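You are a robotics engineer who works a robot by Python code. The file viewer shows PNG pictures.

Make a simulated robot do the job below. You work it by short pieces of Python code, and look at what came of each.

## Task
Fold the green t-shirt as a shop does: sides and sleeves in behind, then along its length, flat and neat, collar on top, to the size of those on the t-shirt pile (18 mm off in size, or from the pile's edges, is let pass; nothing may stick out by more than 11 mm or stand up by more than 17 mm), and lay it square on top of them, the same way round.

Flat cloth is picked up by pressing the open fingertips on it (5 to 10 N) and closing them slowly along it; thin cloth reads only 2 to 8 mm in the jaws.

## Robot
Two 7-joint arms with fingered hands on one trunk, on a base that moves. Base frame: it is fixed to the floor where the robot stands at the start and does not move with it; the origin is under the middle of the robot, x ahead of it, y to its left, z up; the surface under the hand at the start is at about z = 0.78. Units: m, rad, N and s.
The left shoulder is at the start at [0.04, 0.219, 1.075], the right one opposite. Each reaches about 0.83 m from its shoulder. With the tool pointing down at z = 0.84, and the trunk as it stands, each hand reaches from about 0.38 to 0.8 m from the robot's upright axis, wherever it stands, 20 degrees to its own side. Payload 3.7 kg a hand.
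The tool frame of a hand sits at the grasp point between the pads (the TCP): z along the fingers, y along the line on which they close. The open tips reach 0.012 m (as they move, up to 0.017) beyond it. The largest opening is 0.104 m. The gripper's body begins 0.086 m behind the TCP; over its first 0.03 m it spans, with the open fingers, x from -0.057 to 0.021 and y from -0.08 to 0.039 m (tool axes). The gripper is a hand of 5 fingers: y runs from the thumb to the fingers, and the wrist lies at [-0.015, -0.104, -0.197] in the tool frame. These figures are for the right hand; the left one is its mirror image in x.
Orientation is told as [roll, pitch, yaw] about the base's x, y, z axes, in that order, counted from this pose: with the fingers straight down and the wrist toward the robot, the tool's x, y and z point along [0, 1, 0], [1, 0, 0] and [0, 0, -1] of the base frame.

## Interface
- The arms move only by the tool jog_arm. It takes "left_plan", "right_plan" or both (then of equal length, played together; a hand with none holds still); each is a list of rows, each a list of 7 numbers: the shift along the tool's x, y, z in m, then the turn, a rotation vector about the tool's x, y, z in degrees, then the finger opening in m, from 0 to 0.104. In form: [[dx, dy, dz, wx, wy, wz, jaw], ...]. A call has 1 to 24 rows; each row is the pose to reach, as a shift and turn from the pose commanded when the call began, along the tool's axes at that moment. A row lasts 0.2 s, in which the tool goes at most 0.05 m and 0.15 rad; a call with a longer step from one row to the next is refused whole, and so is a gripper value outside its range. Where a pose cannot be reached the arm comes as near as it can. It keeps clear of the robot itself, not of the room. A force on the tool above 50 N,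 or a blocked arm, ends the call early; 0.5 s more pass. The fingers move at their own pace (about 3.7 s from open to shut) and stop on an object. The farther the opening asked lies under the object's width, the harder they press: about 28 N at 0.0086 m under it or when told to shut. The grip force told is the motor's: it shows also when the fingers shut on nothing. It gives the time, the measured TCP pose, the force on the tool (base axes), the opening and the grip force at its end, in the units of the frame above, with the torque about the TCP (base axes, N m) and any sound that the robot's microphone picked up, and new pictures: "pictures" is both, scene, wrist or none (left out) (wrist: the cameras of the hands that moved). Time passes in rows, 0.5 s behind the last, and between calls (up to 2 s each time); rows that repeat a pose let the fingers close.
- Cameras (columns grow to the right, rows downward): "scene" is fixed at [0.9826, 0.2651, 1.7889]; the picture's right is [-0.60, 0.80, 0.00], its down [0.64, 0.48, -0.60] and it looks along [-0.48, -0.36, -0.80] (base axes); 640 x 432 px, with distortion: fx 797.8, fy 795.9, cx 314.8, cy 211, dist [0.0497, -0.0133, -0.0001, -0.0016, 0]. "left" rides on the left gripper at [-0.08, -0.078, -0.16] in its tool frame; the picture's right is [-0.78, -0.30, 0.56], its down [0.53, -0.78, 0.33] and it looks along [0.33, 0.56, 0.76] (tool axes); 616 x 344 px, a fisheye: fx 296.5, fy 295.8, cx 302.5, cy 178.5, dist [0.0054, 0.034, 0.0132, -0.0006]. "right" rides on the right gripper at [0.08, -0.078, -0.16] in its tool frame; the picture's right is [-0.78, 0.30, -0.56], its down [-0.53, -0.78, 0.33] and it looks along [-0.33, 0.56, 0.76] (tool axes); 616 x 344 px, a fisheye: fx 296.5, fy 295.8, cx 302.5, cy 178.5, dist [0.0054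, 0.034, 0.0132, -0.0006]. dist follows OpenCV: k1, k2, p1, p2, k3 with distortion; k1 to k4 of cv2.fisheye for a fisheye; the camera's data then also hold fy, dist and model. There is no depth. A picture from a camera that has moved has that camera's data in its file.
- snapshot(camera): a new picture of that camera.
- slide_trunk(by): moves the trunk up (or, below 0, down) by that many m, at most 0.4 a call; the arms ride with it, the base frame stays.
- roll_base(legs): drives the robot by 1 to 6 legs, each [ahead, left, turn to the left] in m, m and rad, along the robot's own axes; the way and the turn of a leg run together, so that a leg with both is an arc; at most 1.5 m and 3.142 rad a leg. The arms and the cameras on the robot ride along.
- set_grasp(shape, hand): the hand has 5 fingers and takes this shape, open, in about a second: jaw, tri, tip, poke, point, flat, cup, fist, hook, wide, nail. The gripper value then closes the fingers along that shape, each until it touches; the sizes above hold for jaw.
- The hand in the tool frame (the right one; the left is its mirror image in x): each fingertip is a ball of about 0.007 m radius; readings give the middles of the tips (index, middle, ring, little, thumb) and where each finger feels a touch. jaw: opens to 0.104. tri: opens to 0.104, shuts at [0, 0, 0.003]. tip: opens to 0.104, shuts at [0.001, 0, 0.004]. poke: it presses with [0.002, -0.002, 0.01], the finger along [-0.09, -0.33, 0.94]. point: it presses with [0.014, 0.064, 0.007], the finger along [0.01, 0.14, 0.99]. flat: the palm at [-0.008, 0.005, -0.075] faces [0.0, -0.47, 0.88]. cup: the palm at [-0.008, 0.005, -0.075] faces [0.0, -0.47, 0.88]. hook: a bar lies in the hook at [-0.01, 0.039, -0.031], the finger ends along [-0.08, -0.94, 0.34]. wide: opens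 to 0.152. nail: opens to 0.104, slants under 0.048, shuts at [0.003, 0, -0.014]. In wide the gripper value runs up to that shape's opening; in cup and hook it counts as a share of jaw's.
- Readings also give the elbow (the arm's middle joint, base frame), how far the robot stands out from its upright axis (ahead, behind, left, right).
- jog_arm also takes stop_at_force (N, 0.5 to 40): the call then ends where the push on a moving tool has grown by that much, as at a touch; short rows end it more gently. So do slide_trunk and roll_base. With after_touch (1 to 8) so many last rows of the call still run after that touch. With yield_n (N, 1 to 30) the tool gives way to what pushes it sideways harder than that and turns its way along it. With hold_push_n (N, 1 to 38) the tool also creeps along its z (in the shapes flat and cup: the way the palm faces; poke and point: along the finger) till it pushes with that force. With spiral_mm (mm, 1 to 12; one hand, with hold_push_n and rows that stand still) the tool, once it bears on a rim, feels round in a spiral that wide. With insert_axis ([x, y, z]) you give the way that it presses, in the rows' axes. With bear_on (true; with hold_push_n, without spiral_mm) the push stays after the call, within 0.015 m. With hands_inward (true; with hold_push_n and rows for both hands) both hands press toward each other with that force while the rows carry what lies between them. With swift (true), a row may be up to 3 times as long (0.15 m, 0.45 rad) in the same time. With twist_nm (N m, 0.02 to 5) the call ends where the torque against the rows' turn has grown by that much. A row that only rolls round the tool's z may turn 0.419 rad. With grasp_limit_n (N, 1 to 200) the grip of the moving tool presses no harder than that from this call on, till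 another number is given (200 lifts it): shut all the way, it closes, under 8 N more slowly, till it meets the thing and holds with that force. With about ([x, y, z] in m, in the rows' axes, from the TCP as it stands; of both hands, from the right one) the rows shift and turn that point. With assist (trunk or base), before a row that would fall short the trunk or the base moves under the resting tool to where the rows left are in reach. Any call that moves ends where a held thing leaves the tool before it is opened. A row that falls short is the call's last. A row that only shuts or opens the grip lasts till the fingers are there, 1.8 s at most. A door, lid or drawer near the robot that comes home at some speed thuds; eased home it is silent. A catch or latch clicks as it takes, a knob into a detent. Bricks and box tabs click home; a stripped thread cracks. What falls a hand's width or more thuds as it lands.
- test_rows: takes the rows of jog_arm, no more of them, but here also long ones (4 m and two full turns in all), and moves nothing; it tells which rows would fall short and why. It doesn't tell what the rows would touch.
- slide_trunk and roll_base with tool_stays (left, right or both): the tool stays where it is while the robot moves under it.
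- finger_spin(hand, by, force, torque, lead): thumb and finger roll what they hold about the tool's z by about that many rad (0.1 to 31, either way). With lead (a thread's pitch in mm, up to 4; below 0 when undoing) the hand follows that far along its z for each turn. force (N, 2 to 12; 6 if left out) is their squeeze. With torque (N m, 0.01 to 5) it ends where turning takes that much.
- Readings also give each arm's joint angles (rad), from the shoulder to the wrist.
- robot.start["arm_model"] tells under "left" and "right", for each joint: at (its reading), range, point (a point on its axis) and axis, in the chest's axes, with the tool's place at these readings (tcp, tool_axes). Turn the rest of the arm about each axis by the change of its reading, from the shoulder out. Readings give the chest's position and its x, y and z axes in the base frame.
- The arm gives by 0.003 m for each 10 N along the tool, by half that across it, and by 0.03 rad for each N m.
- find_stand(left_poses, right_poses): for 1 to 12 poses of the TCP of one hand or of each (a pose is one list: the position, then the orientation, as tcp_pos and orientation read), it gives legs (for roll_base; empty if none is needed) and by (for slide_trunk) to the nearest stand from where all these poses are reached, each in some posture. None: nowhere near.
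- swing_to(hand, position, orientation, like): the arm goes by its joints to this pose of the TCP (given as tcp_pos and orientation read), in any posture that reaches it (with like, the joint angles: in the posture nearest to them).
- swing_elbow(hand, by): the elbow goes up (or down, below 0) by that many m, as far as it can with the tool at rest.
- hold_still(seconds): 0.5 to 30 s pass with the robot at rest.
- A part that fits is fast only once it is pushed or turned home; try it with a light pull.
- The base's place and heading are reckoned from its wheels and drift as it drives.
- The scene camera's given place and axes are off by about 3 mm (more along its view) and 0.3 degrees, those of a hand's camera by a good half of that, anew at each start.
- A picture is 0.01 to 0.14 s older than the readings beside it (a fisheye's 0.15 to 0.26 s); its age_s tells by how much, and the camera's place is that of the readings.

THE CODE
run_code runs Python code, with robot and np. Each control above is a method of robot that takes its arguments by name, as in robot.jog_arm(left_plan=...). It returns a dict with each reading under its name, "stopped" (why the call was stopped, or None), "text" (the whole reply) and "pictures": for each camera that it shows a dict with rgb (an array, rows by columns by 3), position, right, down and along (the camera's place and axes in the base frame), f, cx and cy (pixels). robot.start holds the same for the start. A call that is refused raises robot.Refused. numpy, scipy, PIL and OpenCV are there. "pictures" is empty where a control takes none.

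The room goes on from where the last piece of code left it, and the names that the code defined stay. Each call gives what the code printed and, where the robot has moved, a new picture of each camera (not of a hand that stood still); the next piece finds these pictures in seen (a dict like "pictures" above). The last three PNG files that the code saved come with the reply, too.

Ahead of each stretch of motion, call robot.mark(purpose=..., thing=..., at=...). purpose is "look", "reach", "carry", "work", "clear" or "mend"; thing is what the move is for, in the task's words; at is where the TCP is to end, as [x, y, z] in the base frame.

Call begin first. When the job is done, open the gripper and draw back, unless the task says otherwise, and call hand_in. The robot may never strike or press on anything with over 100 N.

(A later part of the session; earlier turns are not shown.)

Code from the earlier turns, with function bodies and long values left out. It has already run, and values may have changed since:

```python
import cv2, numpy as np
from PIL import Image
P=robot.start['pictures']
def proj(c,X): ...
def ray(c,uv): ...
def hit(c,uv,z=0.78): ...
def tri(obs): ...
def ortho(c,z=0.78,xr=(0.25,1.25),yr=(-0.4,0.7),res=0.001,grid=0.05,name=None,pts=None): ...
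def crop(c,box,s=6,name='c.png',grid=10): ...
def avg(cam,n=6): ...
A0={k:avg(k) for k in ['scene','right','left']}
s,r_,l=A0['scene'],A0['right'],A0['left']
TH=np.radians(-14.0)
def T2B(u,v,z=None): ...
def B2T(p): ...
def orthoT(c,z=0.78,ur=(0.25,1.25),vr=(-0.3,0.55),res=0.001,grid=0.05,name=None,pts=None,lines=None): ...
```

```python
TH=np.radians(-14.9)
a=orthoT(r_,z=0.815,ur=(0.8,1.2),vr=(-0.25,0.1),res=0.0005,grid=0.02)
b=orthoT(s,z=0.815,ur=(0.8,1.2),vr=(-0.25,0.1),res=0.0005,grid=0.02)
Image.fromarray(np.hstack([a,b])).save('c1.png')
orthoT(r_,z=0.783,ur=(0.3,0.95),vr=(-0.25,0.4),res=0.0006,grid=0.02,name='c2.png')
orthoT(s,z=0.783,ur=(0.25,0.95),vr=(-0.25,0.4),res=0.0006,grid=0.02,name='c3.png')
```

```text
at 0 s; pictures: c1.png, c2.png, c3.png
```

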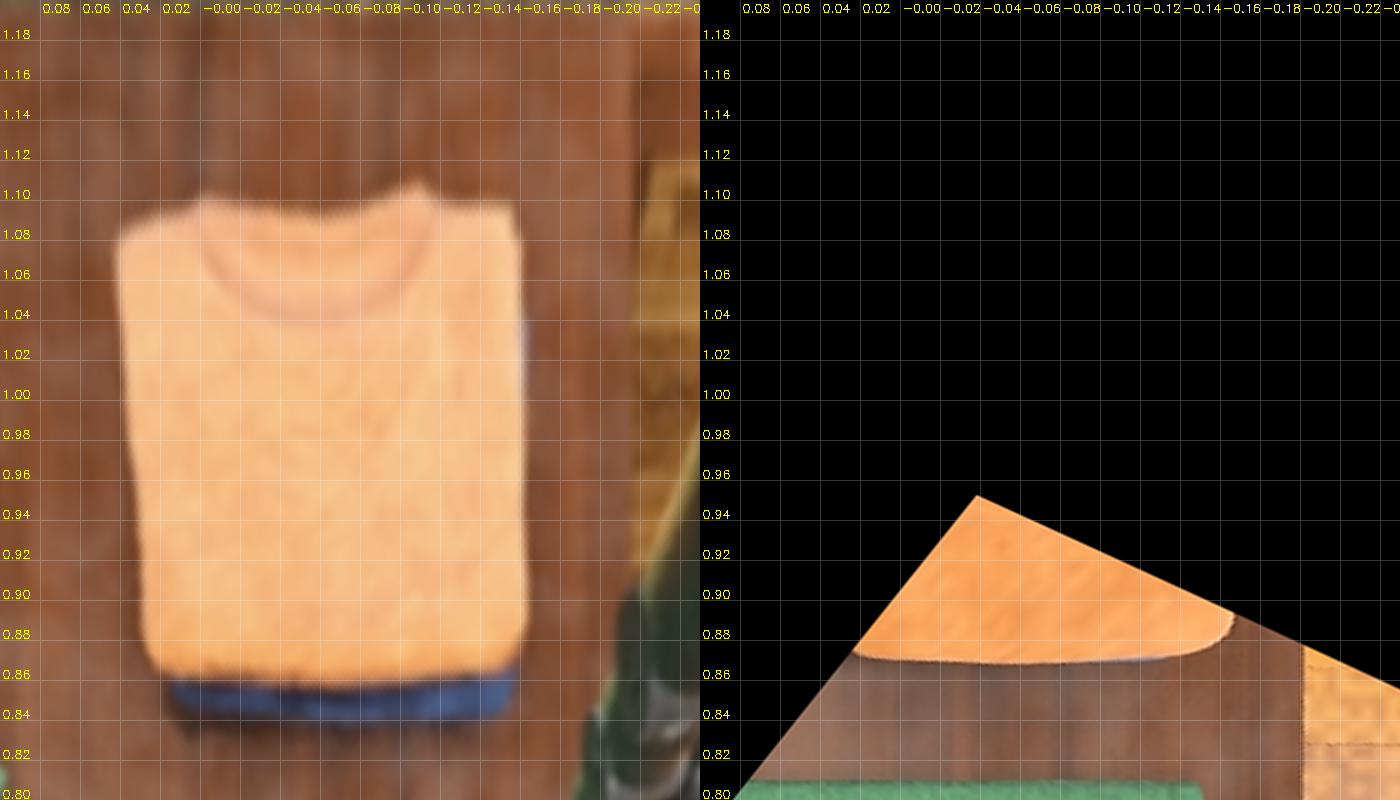

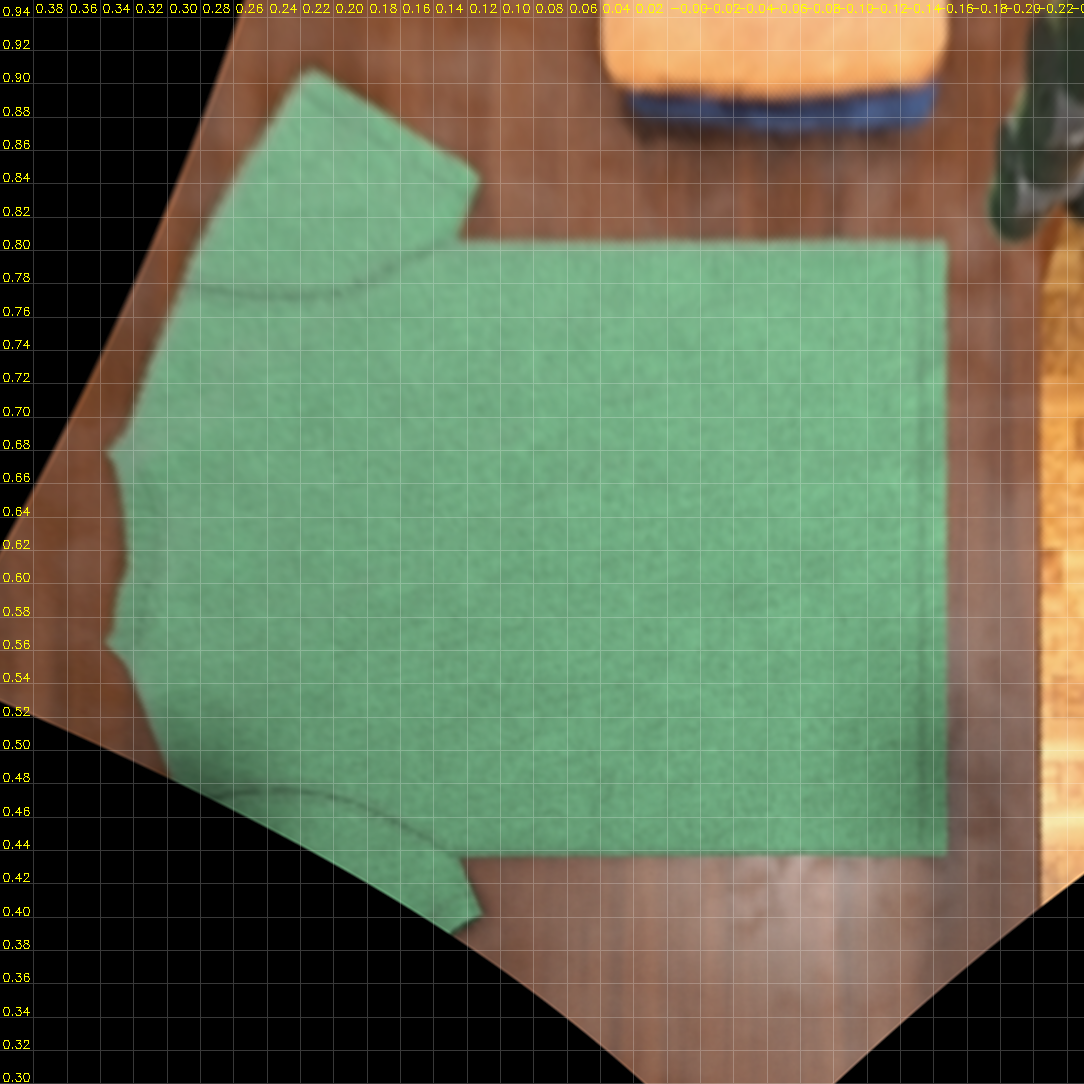

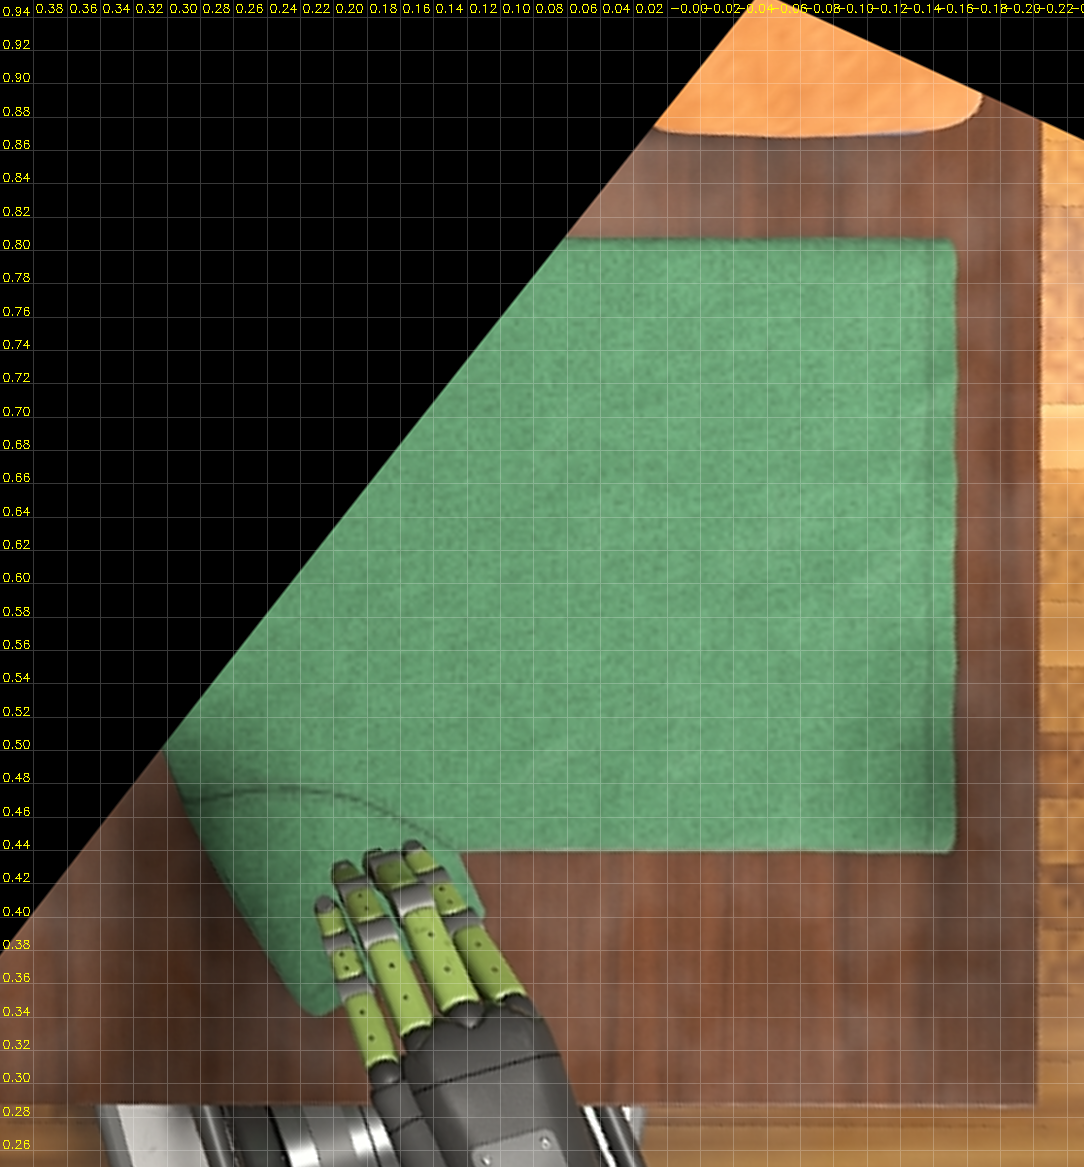

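```python
crop(s,(400,0,640,400),3,'c1.png',grid=20)
for uv in [(597,310),(575,303),(583,360),(420,210),(560,225),(456,55),(520,85),(612,220),(470,148)]:
    print(uv,[np.round(hit(s,uv,z)[0],3) for z in (0.2,0.35,0.5,0.8)])
from scipy.spatial.transform import Rotation as Rot
R0=np.array([[0,1,0],[1,0,0],[0,0,-1.]]).T
def Rof(o): return Rot.from_euler('xyz',o).as_matrix()@R0
def Oof(R): return Rot.from_matrix(R@R0.T).as_euler('xyz')
st=robot.start
for h in ['left','right']:
    R=Rof(st[h+'_orientation']); off=np.array([-0.08 if h=='left' else 0.08,-0.078,-0.16])
    print(np.array(st[h+'_tcp_pos'])+R@off, P[h]['position'])
def pose(u,v,z,o=(0,0,0)):
    Rz=Rot.from_euler('z',TH).as_matrix()
    return list(T2B(u,v,z))+list(Oof(Rz@Rof(o)))
for uL in (0.80,0.85,0.88):
    r=robot.find_stand(left_poses=[pose(uL,0.22,0.79),pose(0.56,0.22,0.80)],right_poses=[pose(0.79,-0.14,0.79),pose(0.64,-0.14,0.80)])
    print(r['text'])
```

```text
(597, 310) [array([-0.131,  0.229,  0.2  ]), array([-0.026,  0.232,  0.35 ]), array([0.079, 0.236, 0.5  ]), array([0.289, 0.243, 0.8  ])]
(575, 303) [array([-0.118,  0.181,  0.2  ]), array([-0.014,  0.189,  0.35 ]), array([0.09 , 0.197, 0.5  ]), array([0.297, 0.213, 0.8  ])]
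(583, 360) [array([0.002, 0.258, 0.2  ]), array([0.095, 0.259, 0.35 ]), array([0.187, 0.259, 0.5  ]), array([0.373, 0.261, 0.8  ])]
(420, 210) [array([-0.132, -0.244,  0.2  ]), array([-0.027, -0.196,  0.35 ]), array([ 0.079, -0.148,  0.5  ]), array([ 0.289, -0.052,  0.8  ])]
(560, 225) [array([-0.298,  0.054,  0.2  ]), array([-0.178,  0.074,  0.35 ]), array([-0.057,  0.094,  0.5  ]), array([0.185, 0.134, 0.8  ])]
(456, 55) [array([-0.674, -0.465,  0.2  ]), array([-0.518, -0.396,  0.35 ]), array([-0.361, -0.327,  0.5  ]), array([-0.049, -0.189,  0.8  ])]
(520, 85) [array([-0.675, -0.257,  0.2  ]), array([-0.518, -0.208,  0.35 ]), array([-0.362, -0.158,  0.5  ]), array([-0.049, -0.06 ,  0.8  ])]
(612, 220) [array([-0.389,  0.149,  0.2  ]), array([-0.259,  0.16 ,  0.35 ]), array([-0.13 ,  0.171,  0.5  ]), array([0.129, 0.193, 0.8  ])]
(470, 148) [array([-0.385, -0.249,  0.2  ]), array([-0.256, -0.201,  0.35 ]), array([-0.127, -0.152,  0.5  ]), array([ 0.131, -0.055,  0.8  ])]
[0.43840835 0.0104227  1.17237026] [0.4405 0.0108 1.1724]
[ 0.36630783 -0.2054039   1.2333019 ] [ 0.3671 -0.2059  1.2341]
legs: [[0.225, 0.075, 0.0], [0.0, 0.0, -0.262]]
by: 0.0
legs: [[0.225, 0.075, 0.0], [0.0, 0.0, -0.262]]
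by: -0.1
legs: [[0.225, 0.075, 0.0], [0.0, 0.0, -0.262]]
by: 0.0
at 0 s; pictures: scene, c1.png
```

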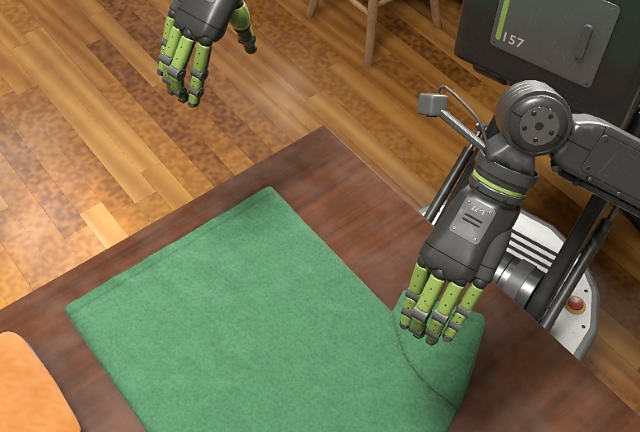

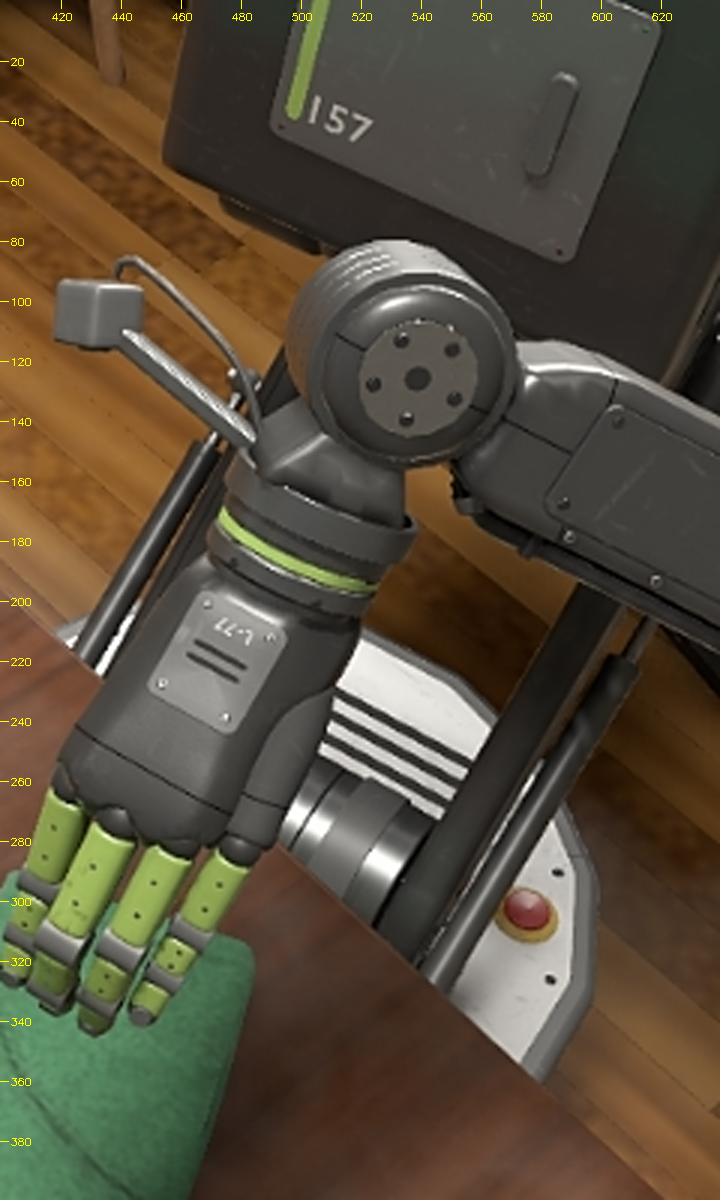

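```python
from scipy.spatial.transform import Slerp
H=['left','right']
last=robot.start
cmd={h:[np.array(last[h+'_tcp_pos']),Rof(last[h+'_orientation'])] for h in H}
jawc={h:0.104 for h in H}
def RzT(): return Rot.from_euler('z',TH).as_matrix()
def RT(yaw=0,pitch=0,roll=0,tu=0,tv=0):
    # own yaw/pitch/roll (deg) in table frame, then world tilts about u (tu) and v (tv)
    return RzT()@Rot.from_euler('xy',[tu,tv],degrees=True).as_matrix()@Rot.from_euler('xyz',[roll,pitch,yaw],degrees=True).as_matrix()@R0
def PT(u,v,z): return np.array(T2B(u,v,z),float)
def torows(h,path):
    p0,Rc=cmd[h]
    return [list(map(float,list(Rc.T@(p-p0))+list(np.degrees(Rot.from_matrix(Rc.T@R).as_rotvec()))+[j])) for p,R,j in path]
def ease(n): 
    t=np.arange(1,n+1)/n; return 0.5*t+0.5*(3*t*t-2*t**3)
def seg(a,b,n,jaw=None,via=None,e=True):
    ts=ease(n) if e else np.arange(1,n+1)/n
    S=Slerp([0,1],Rot.from_matrix([a[1],b[1]])); out=[]
    for t in ts:
        p=a[0]*(1-t)+b[0]*t if via is None else a[0]*(1-t)**2+2*t*(1-t)*via+b[0]*t*t
        out.append((p,S(t).as_matrix(),b[2] if jaw is None else jaw))
    return out
def cur(h): return (cmd[h][0].copy(),cmd[h][1].copy(),jawc[h])
def show(r,hs=H):
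    print('t',r['t'],'stopped',r['stopped'])
    for h in hs:
        R=Rof(r[h+'_orientation']); p=np.array(r[h+'_tcp_pos'])
        print(h,'T',np.round(B2T(p),4),'cmdT',np.round(B2T(cmd[h][0]),4),'rpyT',np.round(np.degrees(Oof(RzT().T@R)),1),'F',r[h+'_force'],'w',r[h+'_grip_width'],'gf',r[h+'_grasp_force'])
        tips=np.array(r[h+'_fingertips']); print('   tipsT',np.round(B2T(p+tips@R.T)[[0,1,2,4]],4).tolist(),'q',r[h+'_joint angles'])
    for k in r:
        if 'touch' in k or 'sound' in k: print('  ',k,r[k])
def go(L=None,R=None,resync=False,quiet=False,**kw):
    global last
    args={}
    if L: args['left_plan']=torows('left',L)
    if R: args['right_plan']=torows('right',R)
    r=robot.jog_arm(**args,**kw); last=r
    for h,pa in (('left',L),('right',R)):
        if pa:
            jawc[h]=pa[-1][2]
            cmd[h]=[pa[-1][0].copy(),pa[-1][1].copy()]
            if resync or r['stopped'] or 'hold_push_n' in kw:
                cmd[h][0]=np.array(r[h+'_tcp_pos'])
            if r['stopped']: cmd[h][1]=Rof(r[h+'_orientation'])
    if not quiet: show(r)
    return r
def test(L=None,R=None):
    args={}
    if L: args['left_plan']=torows('left',L)
    if R: args['right_plan']=torows('right',R)
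    print(robot.test_rows(**args)['text'])
for tl,tr in ((0,30),(15,45),(30,60)):
    L=[(PT(0.378,0.20,0.82),RT(),0.03),(PT(0.378,0.20,0.795),RT(),0.03),(PT(0.45,0.20,0.90),RT(),0.0),(PT(0.55,0.20,0.93),RT(pitch=tl/2),0.0),(PT(0.67,0.20,0.81),RT(pitch=tl),0.0),(PT(0.73,0.20,0.84),RT(pitch=tl/2),0.0)]
    Rr=[(PT(0.465,-0.148,0.82),RT(),0.03),(PT(0.465,-0.148,0.795),RT(),0.03),(PT(0.49,-0.148,0.82),RT(),0.0),(PT(0.52,-0.148,0.84),RT(pitch=tr/2),0.0),(PT(0.57,-0.148,0.80),RT(pitch=tr),0.0),(PT(0.63,-0.148,0.84),RT(pitch=tr),0.0)]
    test(L,Rr)
```

```text
left hand would fall short: row 6 (row 6: joint 7 at its end (1 is at the shoulder); short by 0.041 m and 0.0 rad; no clear posture reaches the last pose from here; it does with the base 0.1 m ahead and 0.0 to the left; with assist the robot looks for a place from which the rows are in reach)
left fingertips at the last pose, as now bent (base frame): [[0.813, -0.014, 0.835], [0.819, 0.002, 0.834], [0.824, 0.019, 0.838], [0.825, 0.034, 0.857], [0.702, 0.022, 0.836]]
right fingertips at the last pose, as now bent (base frame): [[0.62, -0.312, 0.806], [0.616, -0.328, 0.805], [0.614, -0.345, 0.809], [0.618, -0.362, 0.826], [0.521, -0.291, 0.866]]
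left hand would fall short: row 5, 6 (row 5: joint 7 at its end (1 is at the shoulder); short by 0.033 m and 0.035 rad; no clear posture reaches the last pose from here; it does with the base 0.2 m ahead and 0.0 to the left; with assist the robot looks for a place from which the rows are in reach)
left fingertips at the last pose, as now bent (base frame): [[0.813, -0.014, 0.828], [0.818, 0.003, 0.826], [0.824, 0.019, 0.83], [0.827, 0.033, 0.849], [0.702, 0.022, 0.844]]
right fingertips at the last pose, as now bent (base frame): [[0.611, -0.309, 0.795], [0.606, -0.326, 0.793], [0.605, -0.343, 0.796], [0.613, -0.36, 0.811], [0.53, -0.294, 0.878]]
left hand would fall short: row 5, 6 (row 5: joint 7 at its end (1 is at the shoulder); short by 0.082 m and 0.14 rad; no clear posture reaches the last pose from here; it does with the base 0.2 m ahead and 0.0 to the left; with assist the robot looks for a place from which the rows are in reach)
right hand would fall short: row 6 (row 6: joint 7 at its end (1 is at the shoulder); short by 0.059 m and 0.0 rad; no clear posture reaches the last pose from here; it does with the base 0.1 m ahead and 0.0 to the left; it does with the tool turned by [0.087, -0.401, -0.314] rad about the base axes; with assist the robot looks for a place from which the rows are in reach)
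left fingertips at the last pose, as now bent (base frame): [[0.811, -0.013, 0.82], [0.816, 0.003, 0.819], [0.822, 0.019, 0.823], [0.828, 0.033, 0.842], [0.703, 0.022, 0.851]]
right fingertips at the last pose, as now bent (base frame): [[0.599, -0.306, 0.786], [0.594, -0.322, 0.785], [0.593, -0.34, 0.787], [0.604, -0.358, 0.798], [0.542, -0.297, 0.888]]
at 0 s; pictures: scene
```

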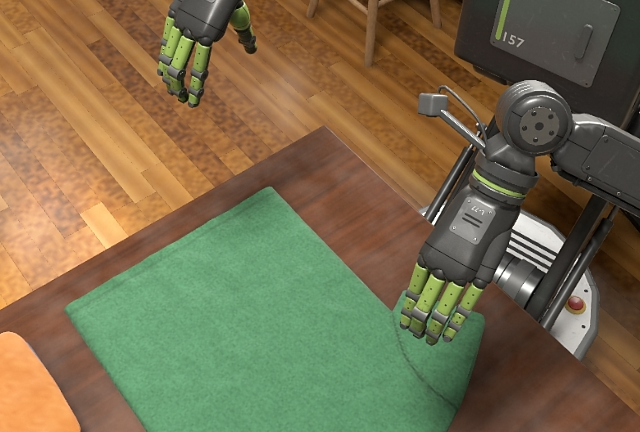

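```python
from scipy.optimize import least_squares
AM=robot.start['arm_model']
def rodr(a,t):
    K=np.array([[0,-a[2],a[1]],[a[2],0,-a[0]],[-a[1],a[0],0]]); return np.eye(3)+np.sin(t)*K+(1-np.cos(t))*K@K
MD={}
for h in H:
    m=AM[h]; ax=np.array(m['axis']); ax/=np.linalg.norm(ax,axis=1,keepdims=True)
    U,_,Vt=np.linalg.svd(np.array(m['tool_axes']).T)
    MD[h]=dict(at=np.array(m['at']),pt=np.array(m['point']),ax=ax,tcp=np.array(m['tcp']),R=U@Vt,lo=np.array(m['range'])[:,0],hi=np.array(m['range'])[:,1])
def fk(h,q,full=False):
    m=MD[h];R=np.eye(3);t=np.zeros(3);pts=[]
    for i in range(7):
        pts.append(R@m['pt'][i]+t)
        Ri=rodr(m['ax'][i],q[i]-m['at'][i]); t=t+R@(m['pt'][i]-Ri@m['pt'][i]); R=R@Ri
    return (R@m['tcp']+t,R@m['R'],np.array(pts)) if full else (R@m['tcp']+t,R@m['R'])
C0=np.array(robot.start['chest axes']).T; c0=np.array(robot.start['chest position'])
for h in H:
    p,R=fk(h,robot.start[h+'_joint angles']); print(C0@p+c0,robot.start[h+'_tcp_pos'])
def chest(stand):
    u,v,hd,dz=stand
    Rb=Rot.from_euler('z',TH+np.radians(hd)).as_matrix()
    return PT(u,v,0)+Rb@(c0+np.array([0.002,0,dz])),Rb@C0
def ik(h,p,R,stand,q0,mg=0.06):
    c,C=chest(stand); pl=C.T@(p-c); Rl=C.T@R; m=MD[h]
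    def f(q):
        a,b=fk(h,q); return np.r_[a-pl,0.2*Rot.from_matrix(b@Rl.T).as_rotvec(),0.002*(q-q0)]
    lo=m['lo']+mg; lo[3]=0.3
    s_=least_squares(f,np.clip(q0,lo+1e-3,m['hi']-mg-1e-3),bounds=(lo,m['hi']-mg),max_nfev=40)
    return s_.x,np.linalg.norm(s_.fun[:6])
def chk(h,path,stand,q0=None,pr=False):
    q=np.array(MD[h]['at'] if q0 is None else q0); es=[]
    for p,R,*_ in path:
        q,e=ik(h,p,R,stand,q); es.append(round(e*1000))
        if pr:
            c,C=chest(stand); pts=fk(h,q,True)[2]@C.T+c
            print('  ',np.round(q,2),round(e*1000),'elbow',np.round(B2T(pts[3]),2),'wrist',np.round(B2T(pts[5]),2))
    return es
print(B2T(np.array([-0.0023,0.0008,0])))
for stand in [(0,0,14.9,0),(0.05,0.04,0,0),(0.08,0.05,0,0),(0.11,0.06,0,0),(0.08,0.05,0,0.08),(0.08,0.05,0,-0.06),(0.13,0.08,0,0.08)]:
  for tl,tr in ((0,30),(15,45),(30,60)):
    L=[(PT(0.378,0.20,0.82),RT(),0.03),(PT(0.378,0.20,0.795),RT(),0.03),(PT(0.45,0.20,0.90),RT(),0.0),(PT(0.55,0.20,0.93),RT(pitch=tl/2),0.0),(PT(0.67,0.20,0.81),RT(pitch=tl),0.0),(PT(0.73,0.20,0.84),RT(pitch=tl/2),0.0)]
    Rr=[(PT(0.465,-0.148,0.82),RT(),0.03),(PT(0.465,-0.148,0.795),RT(),0.03),(PT(0.49,-0.148,0.82),RT(),0.0),(PT(0.52,-0.148,0.84),RT(pitch=tr/2),0.0),(PT(0.57,-0.148,0.80),RT(pitch=tr),0.0),(PT(0.63,-0.148,0.84),RT(pitch=tr),0.0)]
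    print(stand,tl,tr,chk('left',L,stand),chk('right',Rr,stand))
```

```text
[0.534943   0.09232247 1.00196518] [0.5176, 0.0913, 1.0134]
[ 0.46421389 -0.28572701  1.06522625] [0.4459, -0.287, 1.0749]
[-0.00242837  0.0001817   0.        ]
(0, 0, 14.9, 0) 0 30 [0, 0, 0, 0, 0, 24] [0, 0, 0, 0, 0, 0]
(0, 0, 14.9, 0) 15 45 [0, 0, 0, 0, 20, 42] [0, 0, 0, 0, 0, 0]
(0, 0, 14.9, 0) 30 60 [0, 0, 0, 0, 58, 60] [0, 0, 0, 0, 0, 32]
(0.05, 0.04, 0, 0) 0 30 [37, 32, 0, 0, 0, 0] [0, 0, 0, 0, 0, 0]
(0.05, 0.04, 0, 0) 15 45 [37, 32, 0, 0, 0, 0] [0, 0, 0, 0, 0, 0]
(0.05, 0.04, 0, 0) 30 60 [37, 32, 0, 0, 0, 0] [0, 0, 0, 0, 0, 35]
(0.08, 0.05, 0, 0) 0 30 [55, 50, 9, 0, 0, 0] [0, 0, 0, 0, 0, 0]
(0.08, 0.05, 0, 0) 15 45 [55, 50, 9, 0, 0, 0] [0, 0, 0, 0, 0, 0]
(0.08, 0.05, 0, 0) 30 60 [55, 50, 9, 0, 0, 0] [0, 0, 0, 0, 0, 14]
(0.11, 0.06, 0, 0) 0 30 [71, 66, 27, 0, 0, 0] [21, 16, 3, 0, 0, 0]
(0.11, 0.06, 0, 0) 15 45 [71, 66, 27, 0, 0, 0] [21, 16, 3, 0, 0, 0]
(0.11, 0.06, 0, 0) 30 60 [71, 66, 27, 0, 0, 0] [21, 16, 3, 0, 0, 0]
(0.08, 0.05, 0, 0.08) 0 30 [29, 15, 6, 0, 0, 0] [0, 0, 0, 0, 0, 0]
(0.08, 0.05, 0, 0.08) 15 45 [29, 15, 6, 0, 0, 0] [0, 0, 0, 0, 0, 0]
(0.08, 0.05, 0, 0.08) 30 60 [29, 15, 6, 0, 0, 0] [0, 0, 0, 0, 0, 21]
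(0.08, 0.05, 0, -0.06) 0 30 [57, 58, 0, 0, 0, 0] [4, 4, 0, 0, 0, 0]
(0.08, 0.05, 0, -0.06) 15 45 [57, 58, 0, 0, 0, 0] [4, 4, 0, 0, 0, 0]
(0.08, 0.05, 0, -0.06) 30 60 [57, 58, 0, 0, 0, 0] [4, 4, 0, 0, 0, 13]
(0.13, 0.08, 0, 0.08) 0 30 [47, 32, 32, 0, 0, 0] [9, 10, 0, 0, 0, 0]
(0.13, 0.08, 0, 0.08) 15 45 [47, 32, 32, 0, 0, 0] [9, 10, 0, 0, 0, 0]
(0.13, 0.08, 0, 0.08) 30 60 [47, 32, 32, 0, 0, 0] [9, 10, 0, 0, 0, 0]
at 0 s; pictures: none, as the robot has not moved
```

```python
def drawtips(c,r,name,box=None,sc=4,hs=H,extra=None):
    im=cv2.resize(c['rgb'],None,fx=sc,fy=sc,interpolation=cv2.INTER_CUBIC)
    for h in hs:
        R=Rof(r[h+'_orientation']); p=np.array(r[h+'_tcp_pos'])
        for t in np.array(r[h+'_fingertips'])@R.T+p:
            q=(proj(c,t)+0.5)*sc; cv2.circle(im,(int(q[0]),int(q[1])),3,(255,0,0),-1)
    for t in (extra if extra is not None else []):
        q=(proj(c,t)+0.5)*sc; cv2.circle(im,(int(q[0]),int(q[1])),3,(0,0,255),-1)
    if box: im=im[box[1]*sc:box[3]*sc,box[0]*sc:box[2]*sc]
    Image.fromarray(im).save(name)
ex=[]
for h in H:
    p,R=fk(h,robot.start[h+'_joint angles']); ex+=list((np.array(robot.start[h+'_fingertips'])@R.T+p)@C0.T+c0)
drawtips(s,robot.start,'c1.png',(370,240,500,370),6,extra=ex)
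drawtips(s,robot.start,'c2.png',(140,0,280,130),6,extra=ex)
drawtips(l,robot.start,'c3.png',(200,100,400,344),4,hs=['left'])
r=robot.snapshot(camera='scene'); print(r['text'])
```

```text
taken
at 0 s; pictures: c1.png, c2.png, c3.png
```

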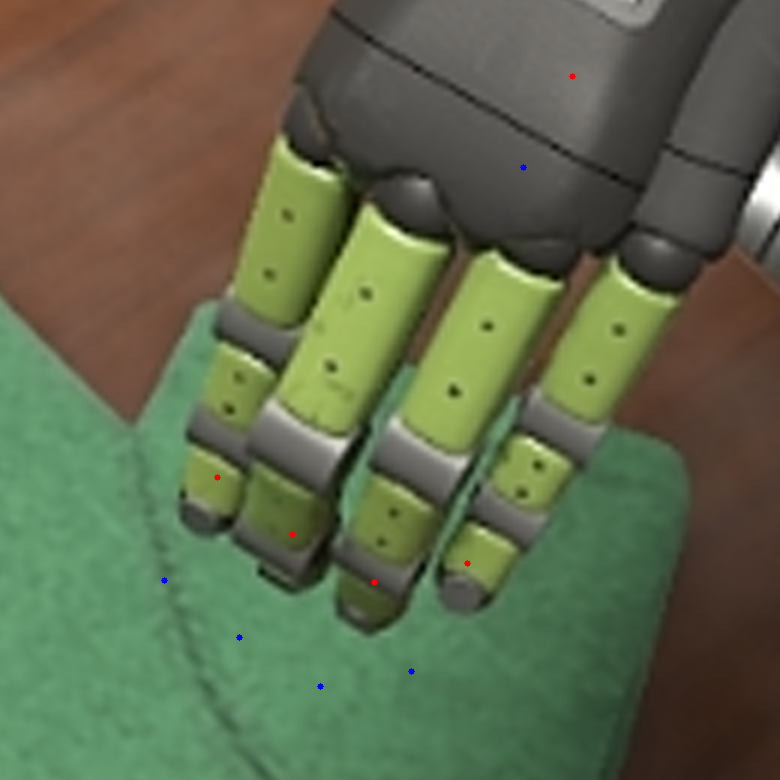

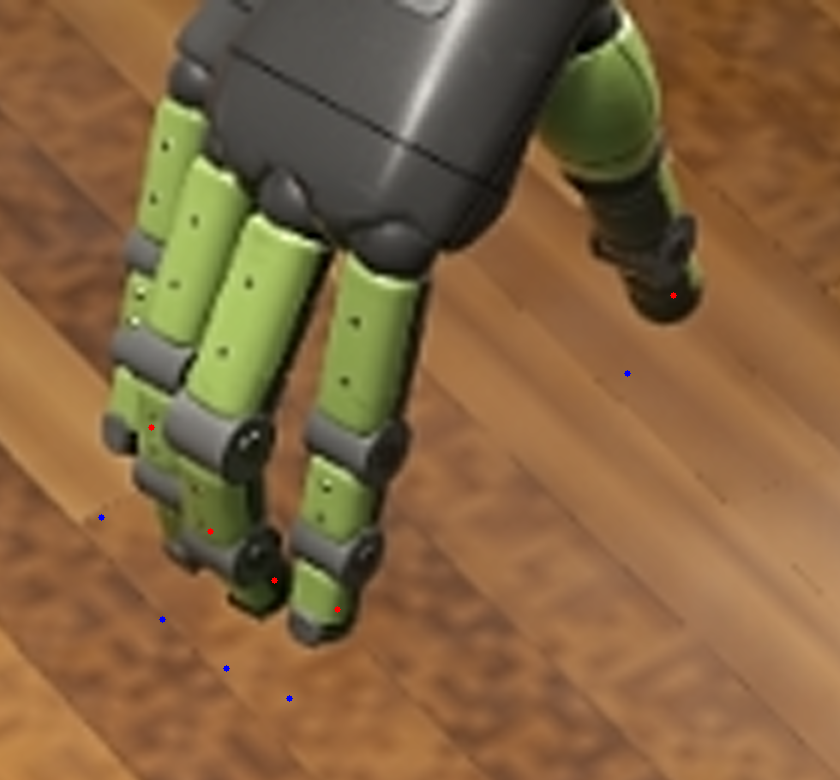

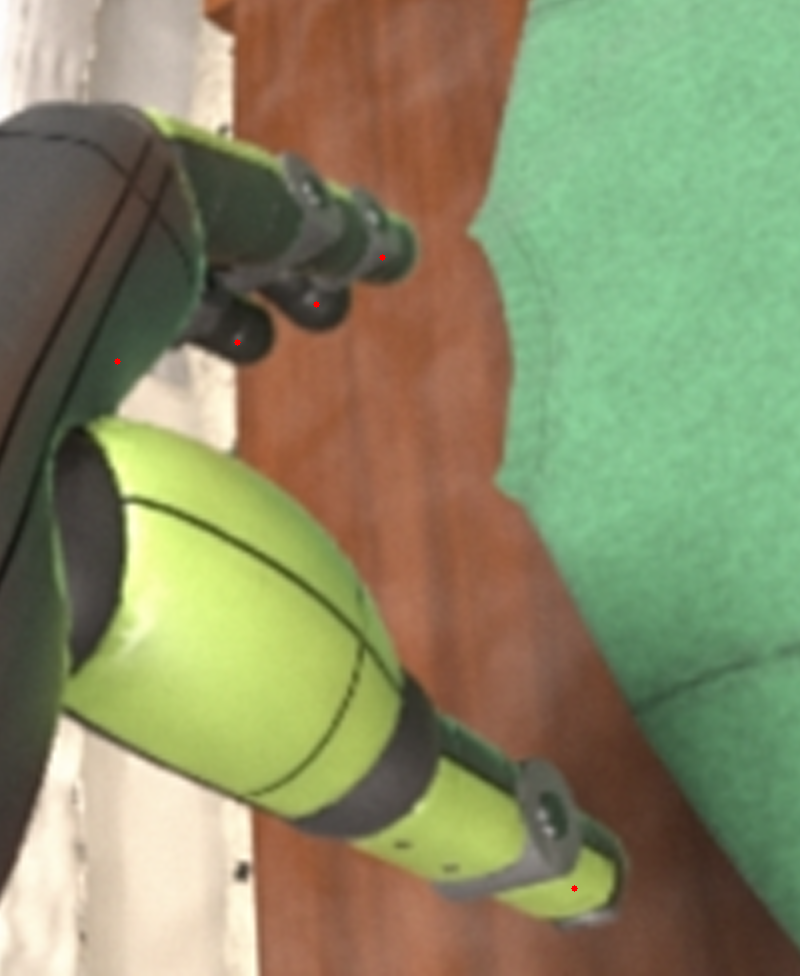

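```python
for h in H:
    MD[h]['tcp0']=MD[h]['tcp'].copy()
    MD[h]['tcp']=C0.T@(np.array(robot.start[h+'_tcp_pos'])-c0)
    print(MD[h]['R'].T@(MD[h]['tcp']-MD[h]['tcp0']))
def pathsB(tl,tr):
    L=[(PT(0.378,0.20,0.82),RT(),0.03),(PT(0.378,0.20,0.795),RT(),0.03),(PT(0.45,0.20,0.90),RT(),0.0),(PT(0.55,0.20,0.93),RT(pitch=tl/2),0.0),(PT(0.66,0.20,0.805),RT(pitch=tl),0.0),(PT(0.72,0.20,0.83),RT(pitch=tl/2),0.0)]
    Rr=[(PT(0.465,-0.148,0.82),RT(),0.03),(PT(0.465,-0.148,0.795),RT(),0.03),(PT(0.49,-0.148,0.82),RT(),0.0),(PT(0.52,-0.148,0.84),RT(pitch=tr/2),0.0),(PT(0.57,-0.148,0.80),RT(pitch=tr),0.0),(PT(0.63,-0.148,0.83),RT(pitch=tr),0.0)]
    return L,Rr
for stand in [(0,0,0,0),(0.02,0,0,0),(0.04,0,0,0),(0.04,0,0,0.06),(0.06,0,0,0.1),(0.06,-0.05,0,0),(0.06,0,10,0),(0.08,0,14.9,0),(0.06,0,14.9,0),(0.06,0.1,0,0),(0.1,0.1,15,0)]:
  for tl,tr in ((10,45),(25,60)):
    L,Rr=pathsB(tl,tr)
    print(stand,tl,tr,chk('left',L,stand),chk('right',Rr,stand))
L,Rr=pathsB(20,45)
chk('left',L,(0.02,0,0,0),pr=True);chk('right',Rr,(0.02,0,0,0),pr=True)
def pp(path): return [list(p)+list(Oof(R)) for p,R,*_ in path]
for tl,tr in ((0,30),(15,45),(30,50)):
    L,Rr=pathsB(tl,tr); print(robot.find_stand(left_poses=pp(L),right_poses=pp(Rr))['text'])
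```

```text
[-0.00086694 -0.01765052 -0.01110151]
[-0.00128569 -0.01844335 -0.00952157]
(0, 0, 0, 0) 10 45 [0, 0, 0, 0, 0, 1] [0, 0, 0, 0, 0, 39]
(0, 0, 0, 0) 25 60 [0, 0, 0, 0, 9, 19] [0, 0, 0, 0, 36, 76]
(0.02, 0, 0, 0) 10 45 [4, 0, 0, 0, 0, 0] [0, 0, 0, 0, 0, 25]
(0.02, 0, 0, 0) 25 60 [4, 0, 0, 0, 0, 5] [0, 0, 0, 0, 22, 62]
(0.04, 0, 0, 0) 10 45 [19, 13, 0, 0, 0, 0] [0, 0, 0, 0, 0, 11]
(0.04, 0, 0, 0) 25 60 [19, 13, 0, 0, 0, 0] [0, 0, 0, 0, 8, 47]
(0.04, 0, 0, 0.06) 10 45 [0, 4, 0, 0, 0, 0] [0, 0, 0, 0, 0, 16]
(0.04, 0, 0, 0.06) 25 60 [0, 4, 0, 0, 0, 0] [0, 0, 0, 0, 17, 53]
(0.06, 0, 0, 0.1) 10 45 [14, 21, 0, 0, 0, 0] [0, 0, 0, 0, 0, 8]
(0.06, 0, 0, 0.1) 25 60 [14, 21, 0, 0, 0, 0] [0, 0, 0, 0, 12, 46]
(0.06, -0.05, 0, 0) 10 45 [29, 23, 0, 0, 0, 0] [0, 0, 0, 0, 0, 2]
(0.06, -0.05, 0, 0) 25 60 [29, 23, 0, 0, 0, 0] [0, 0, 0, 0, 0, 38]
(0.06, 0, 10, 0) 10 45 [5, 0, 0, 0, 0, 0] [0, 0, 0, 0, 0, 0]
(0.06, 0, 10, 0) 25 60 [5, 0, 0, 0, 0, 4] [0, 0, 0, 0, 0, 6]
(0.08, 0, 14.9, 0) 10 45 [6, 0, 0, 0, 0, 0] [22, 16, 4, 0, 0, 0]
(0.08, 0, 14.9, 0) 25 60 [6, 0, 0, 0, 0, 3] [22, 16, 4, 0, 0, 0]
(0.06, 0, 14.9, 0) 10 45 [0, 0, 0, 0, 0, 0] [7, 1, 0, 0, 0, 0]
(0.06, 0, 14.9, 0) 25 60 [0, 0, 0, 0, 8, 17] [7, 1, 0, 0, 0, 0]
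(0.06, 0.1, 0, 0) 10 45 [14, 8, 0, 0, 0, 0] [0, 0, 0, 0, 0, 2]
(0.06, 0.1, 0, 0) 25 60 [14, 8, 0, 0, 0, 0] [0, 0, 0, 0, 0, 36]
(0.1, 0.1, 15, 0) 10 45 [1, 0, 0, 0, 0, 0] [32, 25, 14, 0, 0, 0]
(0.1, 0.1, 15, 0) 25 60 [1, 0, 0, 0, 0, 0] [32, 25, 14, 0, 0, 0]
   [ 1.18  1.12 -1.45  2.45 -2.48  1.41 -1.76] 4 elbow [0.21 0.5  1.02] wrist [0.3  0.22 1.01]
   [ 1.11  1.11 -1.49  2.44 -2.6   1.38 -1.73] 0 elbow [0.2  0.5  1.01] wrist [0.29 0.22 0.98]
   [ 1.38  1.02 -1.31  2.24 -2.19  1.47 -1.95] 0 elbow [0.24 0.48 1.05] wrist [0.36 0.22 1.09]
   [ 1.48  0.77 -1.27  1.68 -1.97  1.51 -2.28] 0 elbow [0.3  0.43 1.06] wrist [0.5  0.22 1.13]
   [ 1.37  0.34 -1.31  0.74 -1.95  1.28 -2.75] 0 elbow [0.36 0.31 1.02] wrist [0.64 0.22 1.01]
   [ 1.44  0.17 -1.29  0.38 -1.95  1.09 -2.92] 0 elbow [0.38 0.25 1.04] wrist [0.67 0.22 1.03]
   [ 1.22  0.82 -1.41  2.14 -2.44  1.44 -1.82] 0 elbow [ 0.28 -0.44  1.  ] wrist [ 0.38 -0.16  1.01]
   [ 1.18  0.82 -1.44  2.12 -2.51  1.4  -1.81] 0 elbow [ 0.28 -0.44  0.99] wrist [ 0.38 -0.16  0.98]
   [ 1.24  0.79 -1.4   2.04 -2.42  1.4  -1.87] 0 elbow [ 0.29 -0.43  1.  ] wrist [ 0.4  -0.16  1.01]
   [ 1.32  0.61 -1.3   1.6  -1.98  1.55 -2.21] 0 elbow [ 0.33 -0.39  1.01] wrist [ 0.51 -0.16  1.05]
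   [ 1.34  0.22 -1.28  0.68 -1.84  1.67 -2.7 ] 0 elbow [ 0.37 -0.27  1.01] wrist [ 0.64 -0.16  0.99]
   [ 1.46  0.05 -1.3   0.3  -1.84  1.59 -2.89] 25 elbow [ 0.38 -0.22  1.04] wrist [ 0.67 -0.17  1.03]
legs: [[0.15, 0.15, 0.0], [0.0, 0.0, -0.262]]
by: 0.0
legs: [[0.15, 0.15, 0.0], [0.0, 0.0, -0.262]]
by: 0.0
legs: None
by: None
at 0 s; pictures: scene
```

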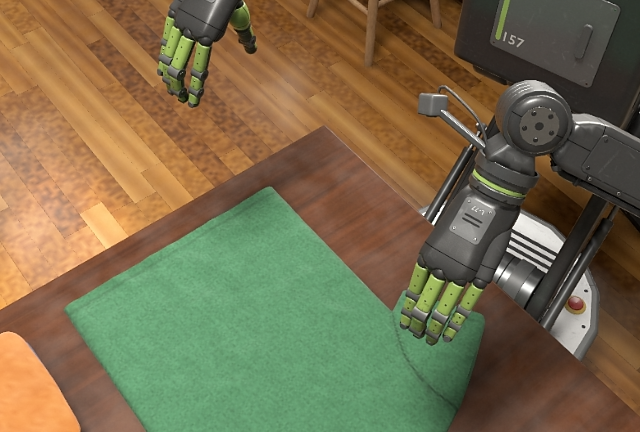

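```python
for stand in [(0.05,0.08,5,0),(0.06,0.08,8,0),(0.07,0.08,8,0),(0.06,0.06,8,0),(0.07,0.11,8,0),(0.07,0.11,5,0),(0.07,0.11,5,0.04),(0.07,0.08,8,0.04),(0.08,0.11,8,0.05)]:
  for tl,tr in ((20,45),(25,55)):
    L,Rr=pathsB(tl,tr)
    print(stand,tl,tr,chk('left',L,stand),chk('right',Rr,stand))
for uv in [(370,65),(310,15),(437,27)]: print(B2T(hit(s,uv,0.0))[0])
orthoT(r_,z=0.0,ur=(-0.5,2.5),vr=(-2.2,0.5),res=0.003,grid=0.25,name='c1.png')
orthoT(s,z=0.0,ur=(-1,1.5),vr=(-1.5,1),res=0.003,grid=0.25,name='c2.png')
orthoT(r_,z=0.78,ur=(0.2,2.0),vr=(-1.2,0.5),res=0.002,grid=0.1,name='c3.png')
```

```text
(0.05, 0.08, 5, 0) 20 45 [0, 0, 0, 0, 0, 0] [0, 0, 0, 0, 0, 0]
(0.05, 0.08, 5, 0) 25 55 [0, 0, 0, 0, 0, 1] [0, 0, 0, 0, 0, 17]
(0.06, 0.08, 8, 0) 20 45 [0, 0, 0, 0, 0, 0] [0, 0, 0, 0, 0, 0]
(0.06, 0.08, 8, 0) 25 55 [0, 0, 0, 0, 0, 2] [0, 0, 0, 0, 0, 3]
(0.07, 0.08, 8, 0) 20 45 [5, 0, 0, 0, 0, 0] [0, 0, 0, 0, 0, 0]
(0.07, 0.08, 8, 0) 25 55 [5, 0, 0, 0, 0, 0] [0, 0, 0, 0, 0, 0]
(0.06, 0.06, 8, 0) 20 45 [3, 0, 0, 0, 0, 0] [0, 0, 0, 0, 0, 0]
(0.06, 0.06, 8, 0) 25 55 [3, 0, 0, 0, 0, 0] [0, 0, 0, 0, 0, 1]
(0.07, 0.11, 8, 0) 20 45 [0, 0, 0, 0, 0, 0] [0, 0, 0, 0, 0, 0]
(0.07, 0.11, 8, 0) 25 55 [0, 0, 0, 0, 0, 0] [0, 0, 0, 0, 0, 2]
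(0.07, 0.11, 5, 0) 20 45 [4, 0, 0, 0, 0, 0] [0, 0, 0, 0, 0, 0]
(0.07, 0.11, 5, 0) 25 55 [4, 0, 0, 0, 0, 0] [0, 0, 0, 0, 0, 8]
(0.07, 0.11, 5, 0.04) 20 45 [0, 0, 0, 0, 0, 0] [0, 0, 0, 0, 0, 0]
(0.07, 0.11, 5, 0.04) 25 55 [0, 0, 0, 0, 0, 0] [0, 0, 0, 0, 0, 12]
(0.07, 0.08, 8, 0.04) 20 45 [0, 0, 0, 0, 0, 0] [0, 0, 0, 0, 0, 0]
(0.07, 0.08, 8, 0.04) 25 55 [0, 0, 0, 0, 0, 0] [0, 0, 0, 0, 0, 0]
(0.08, 0.11, 8, 0.05) 20 45 [0, 0, 0, 0, 0, 0] [0, 0, 0, 0, 0, 0]
(0.08, 0.11, 8, 0.05) 25 55 [0, 0, 0, 0, 0, 0] [0, 0, 0, 0, 0, 1]
[-0.45795839 -0.90382323  0.        ]
[-0.45773211 -1.21986235  0.        ]
[-0.75671385 -0.90498352  0.        ]
at 0 s; pictures: c1.png, c2.png, c3.png
```

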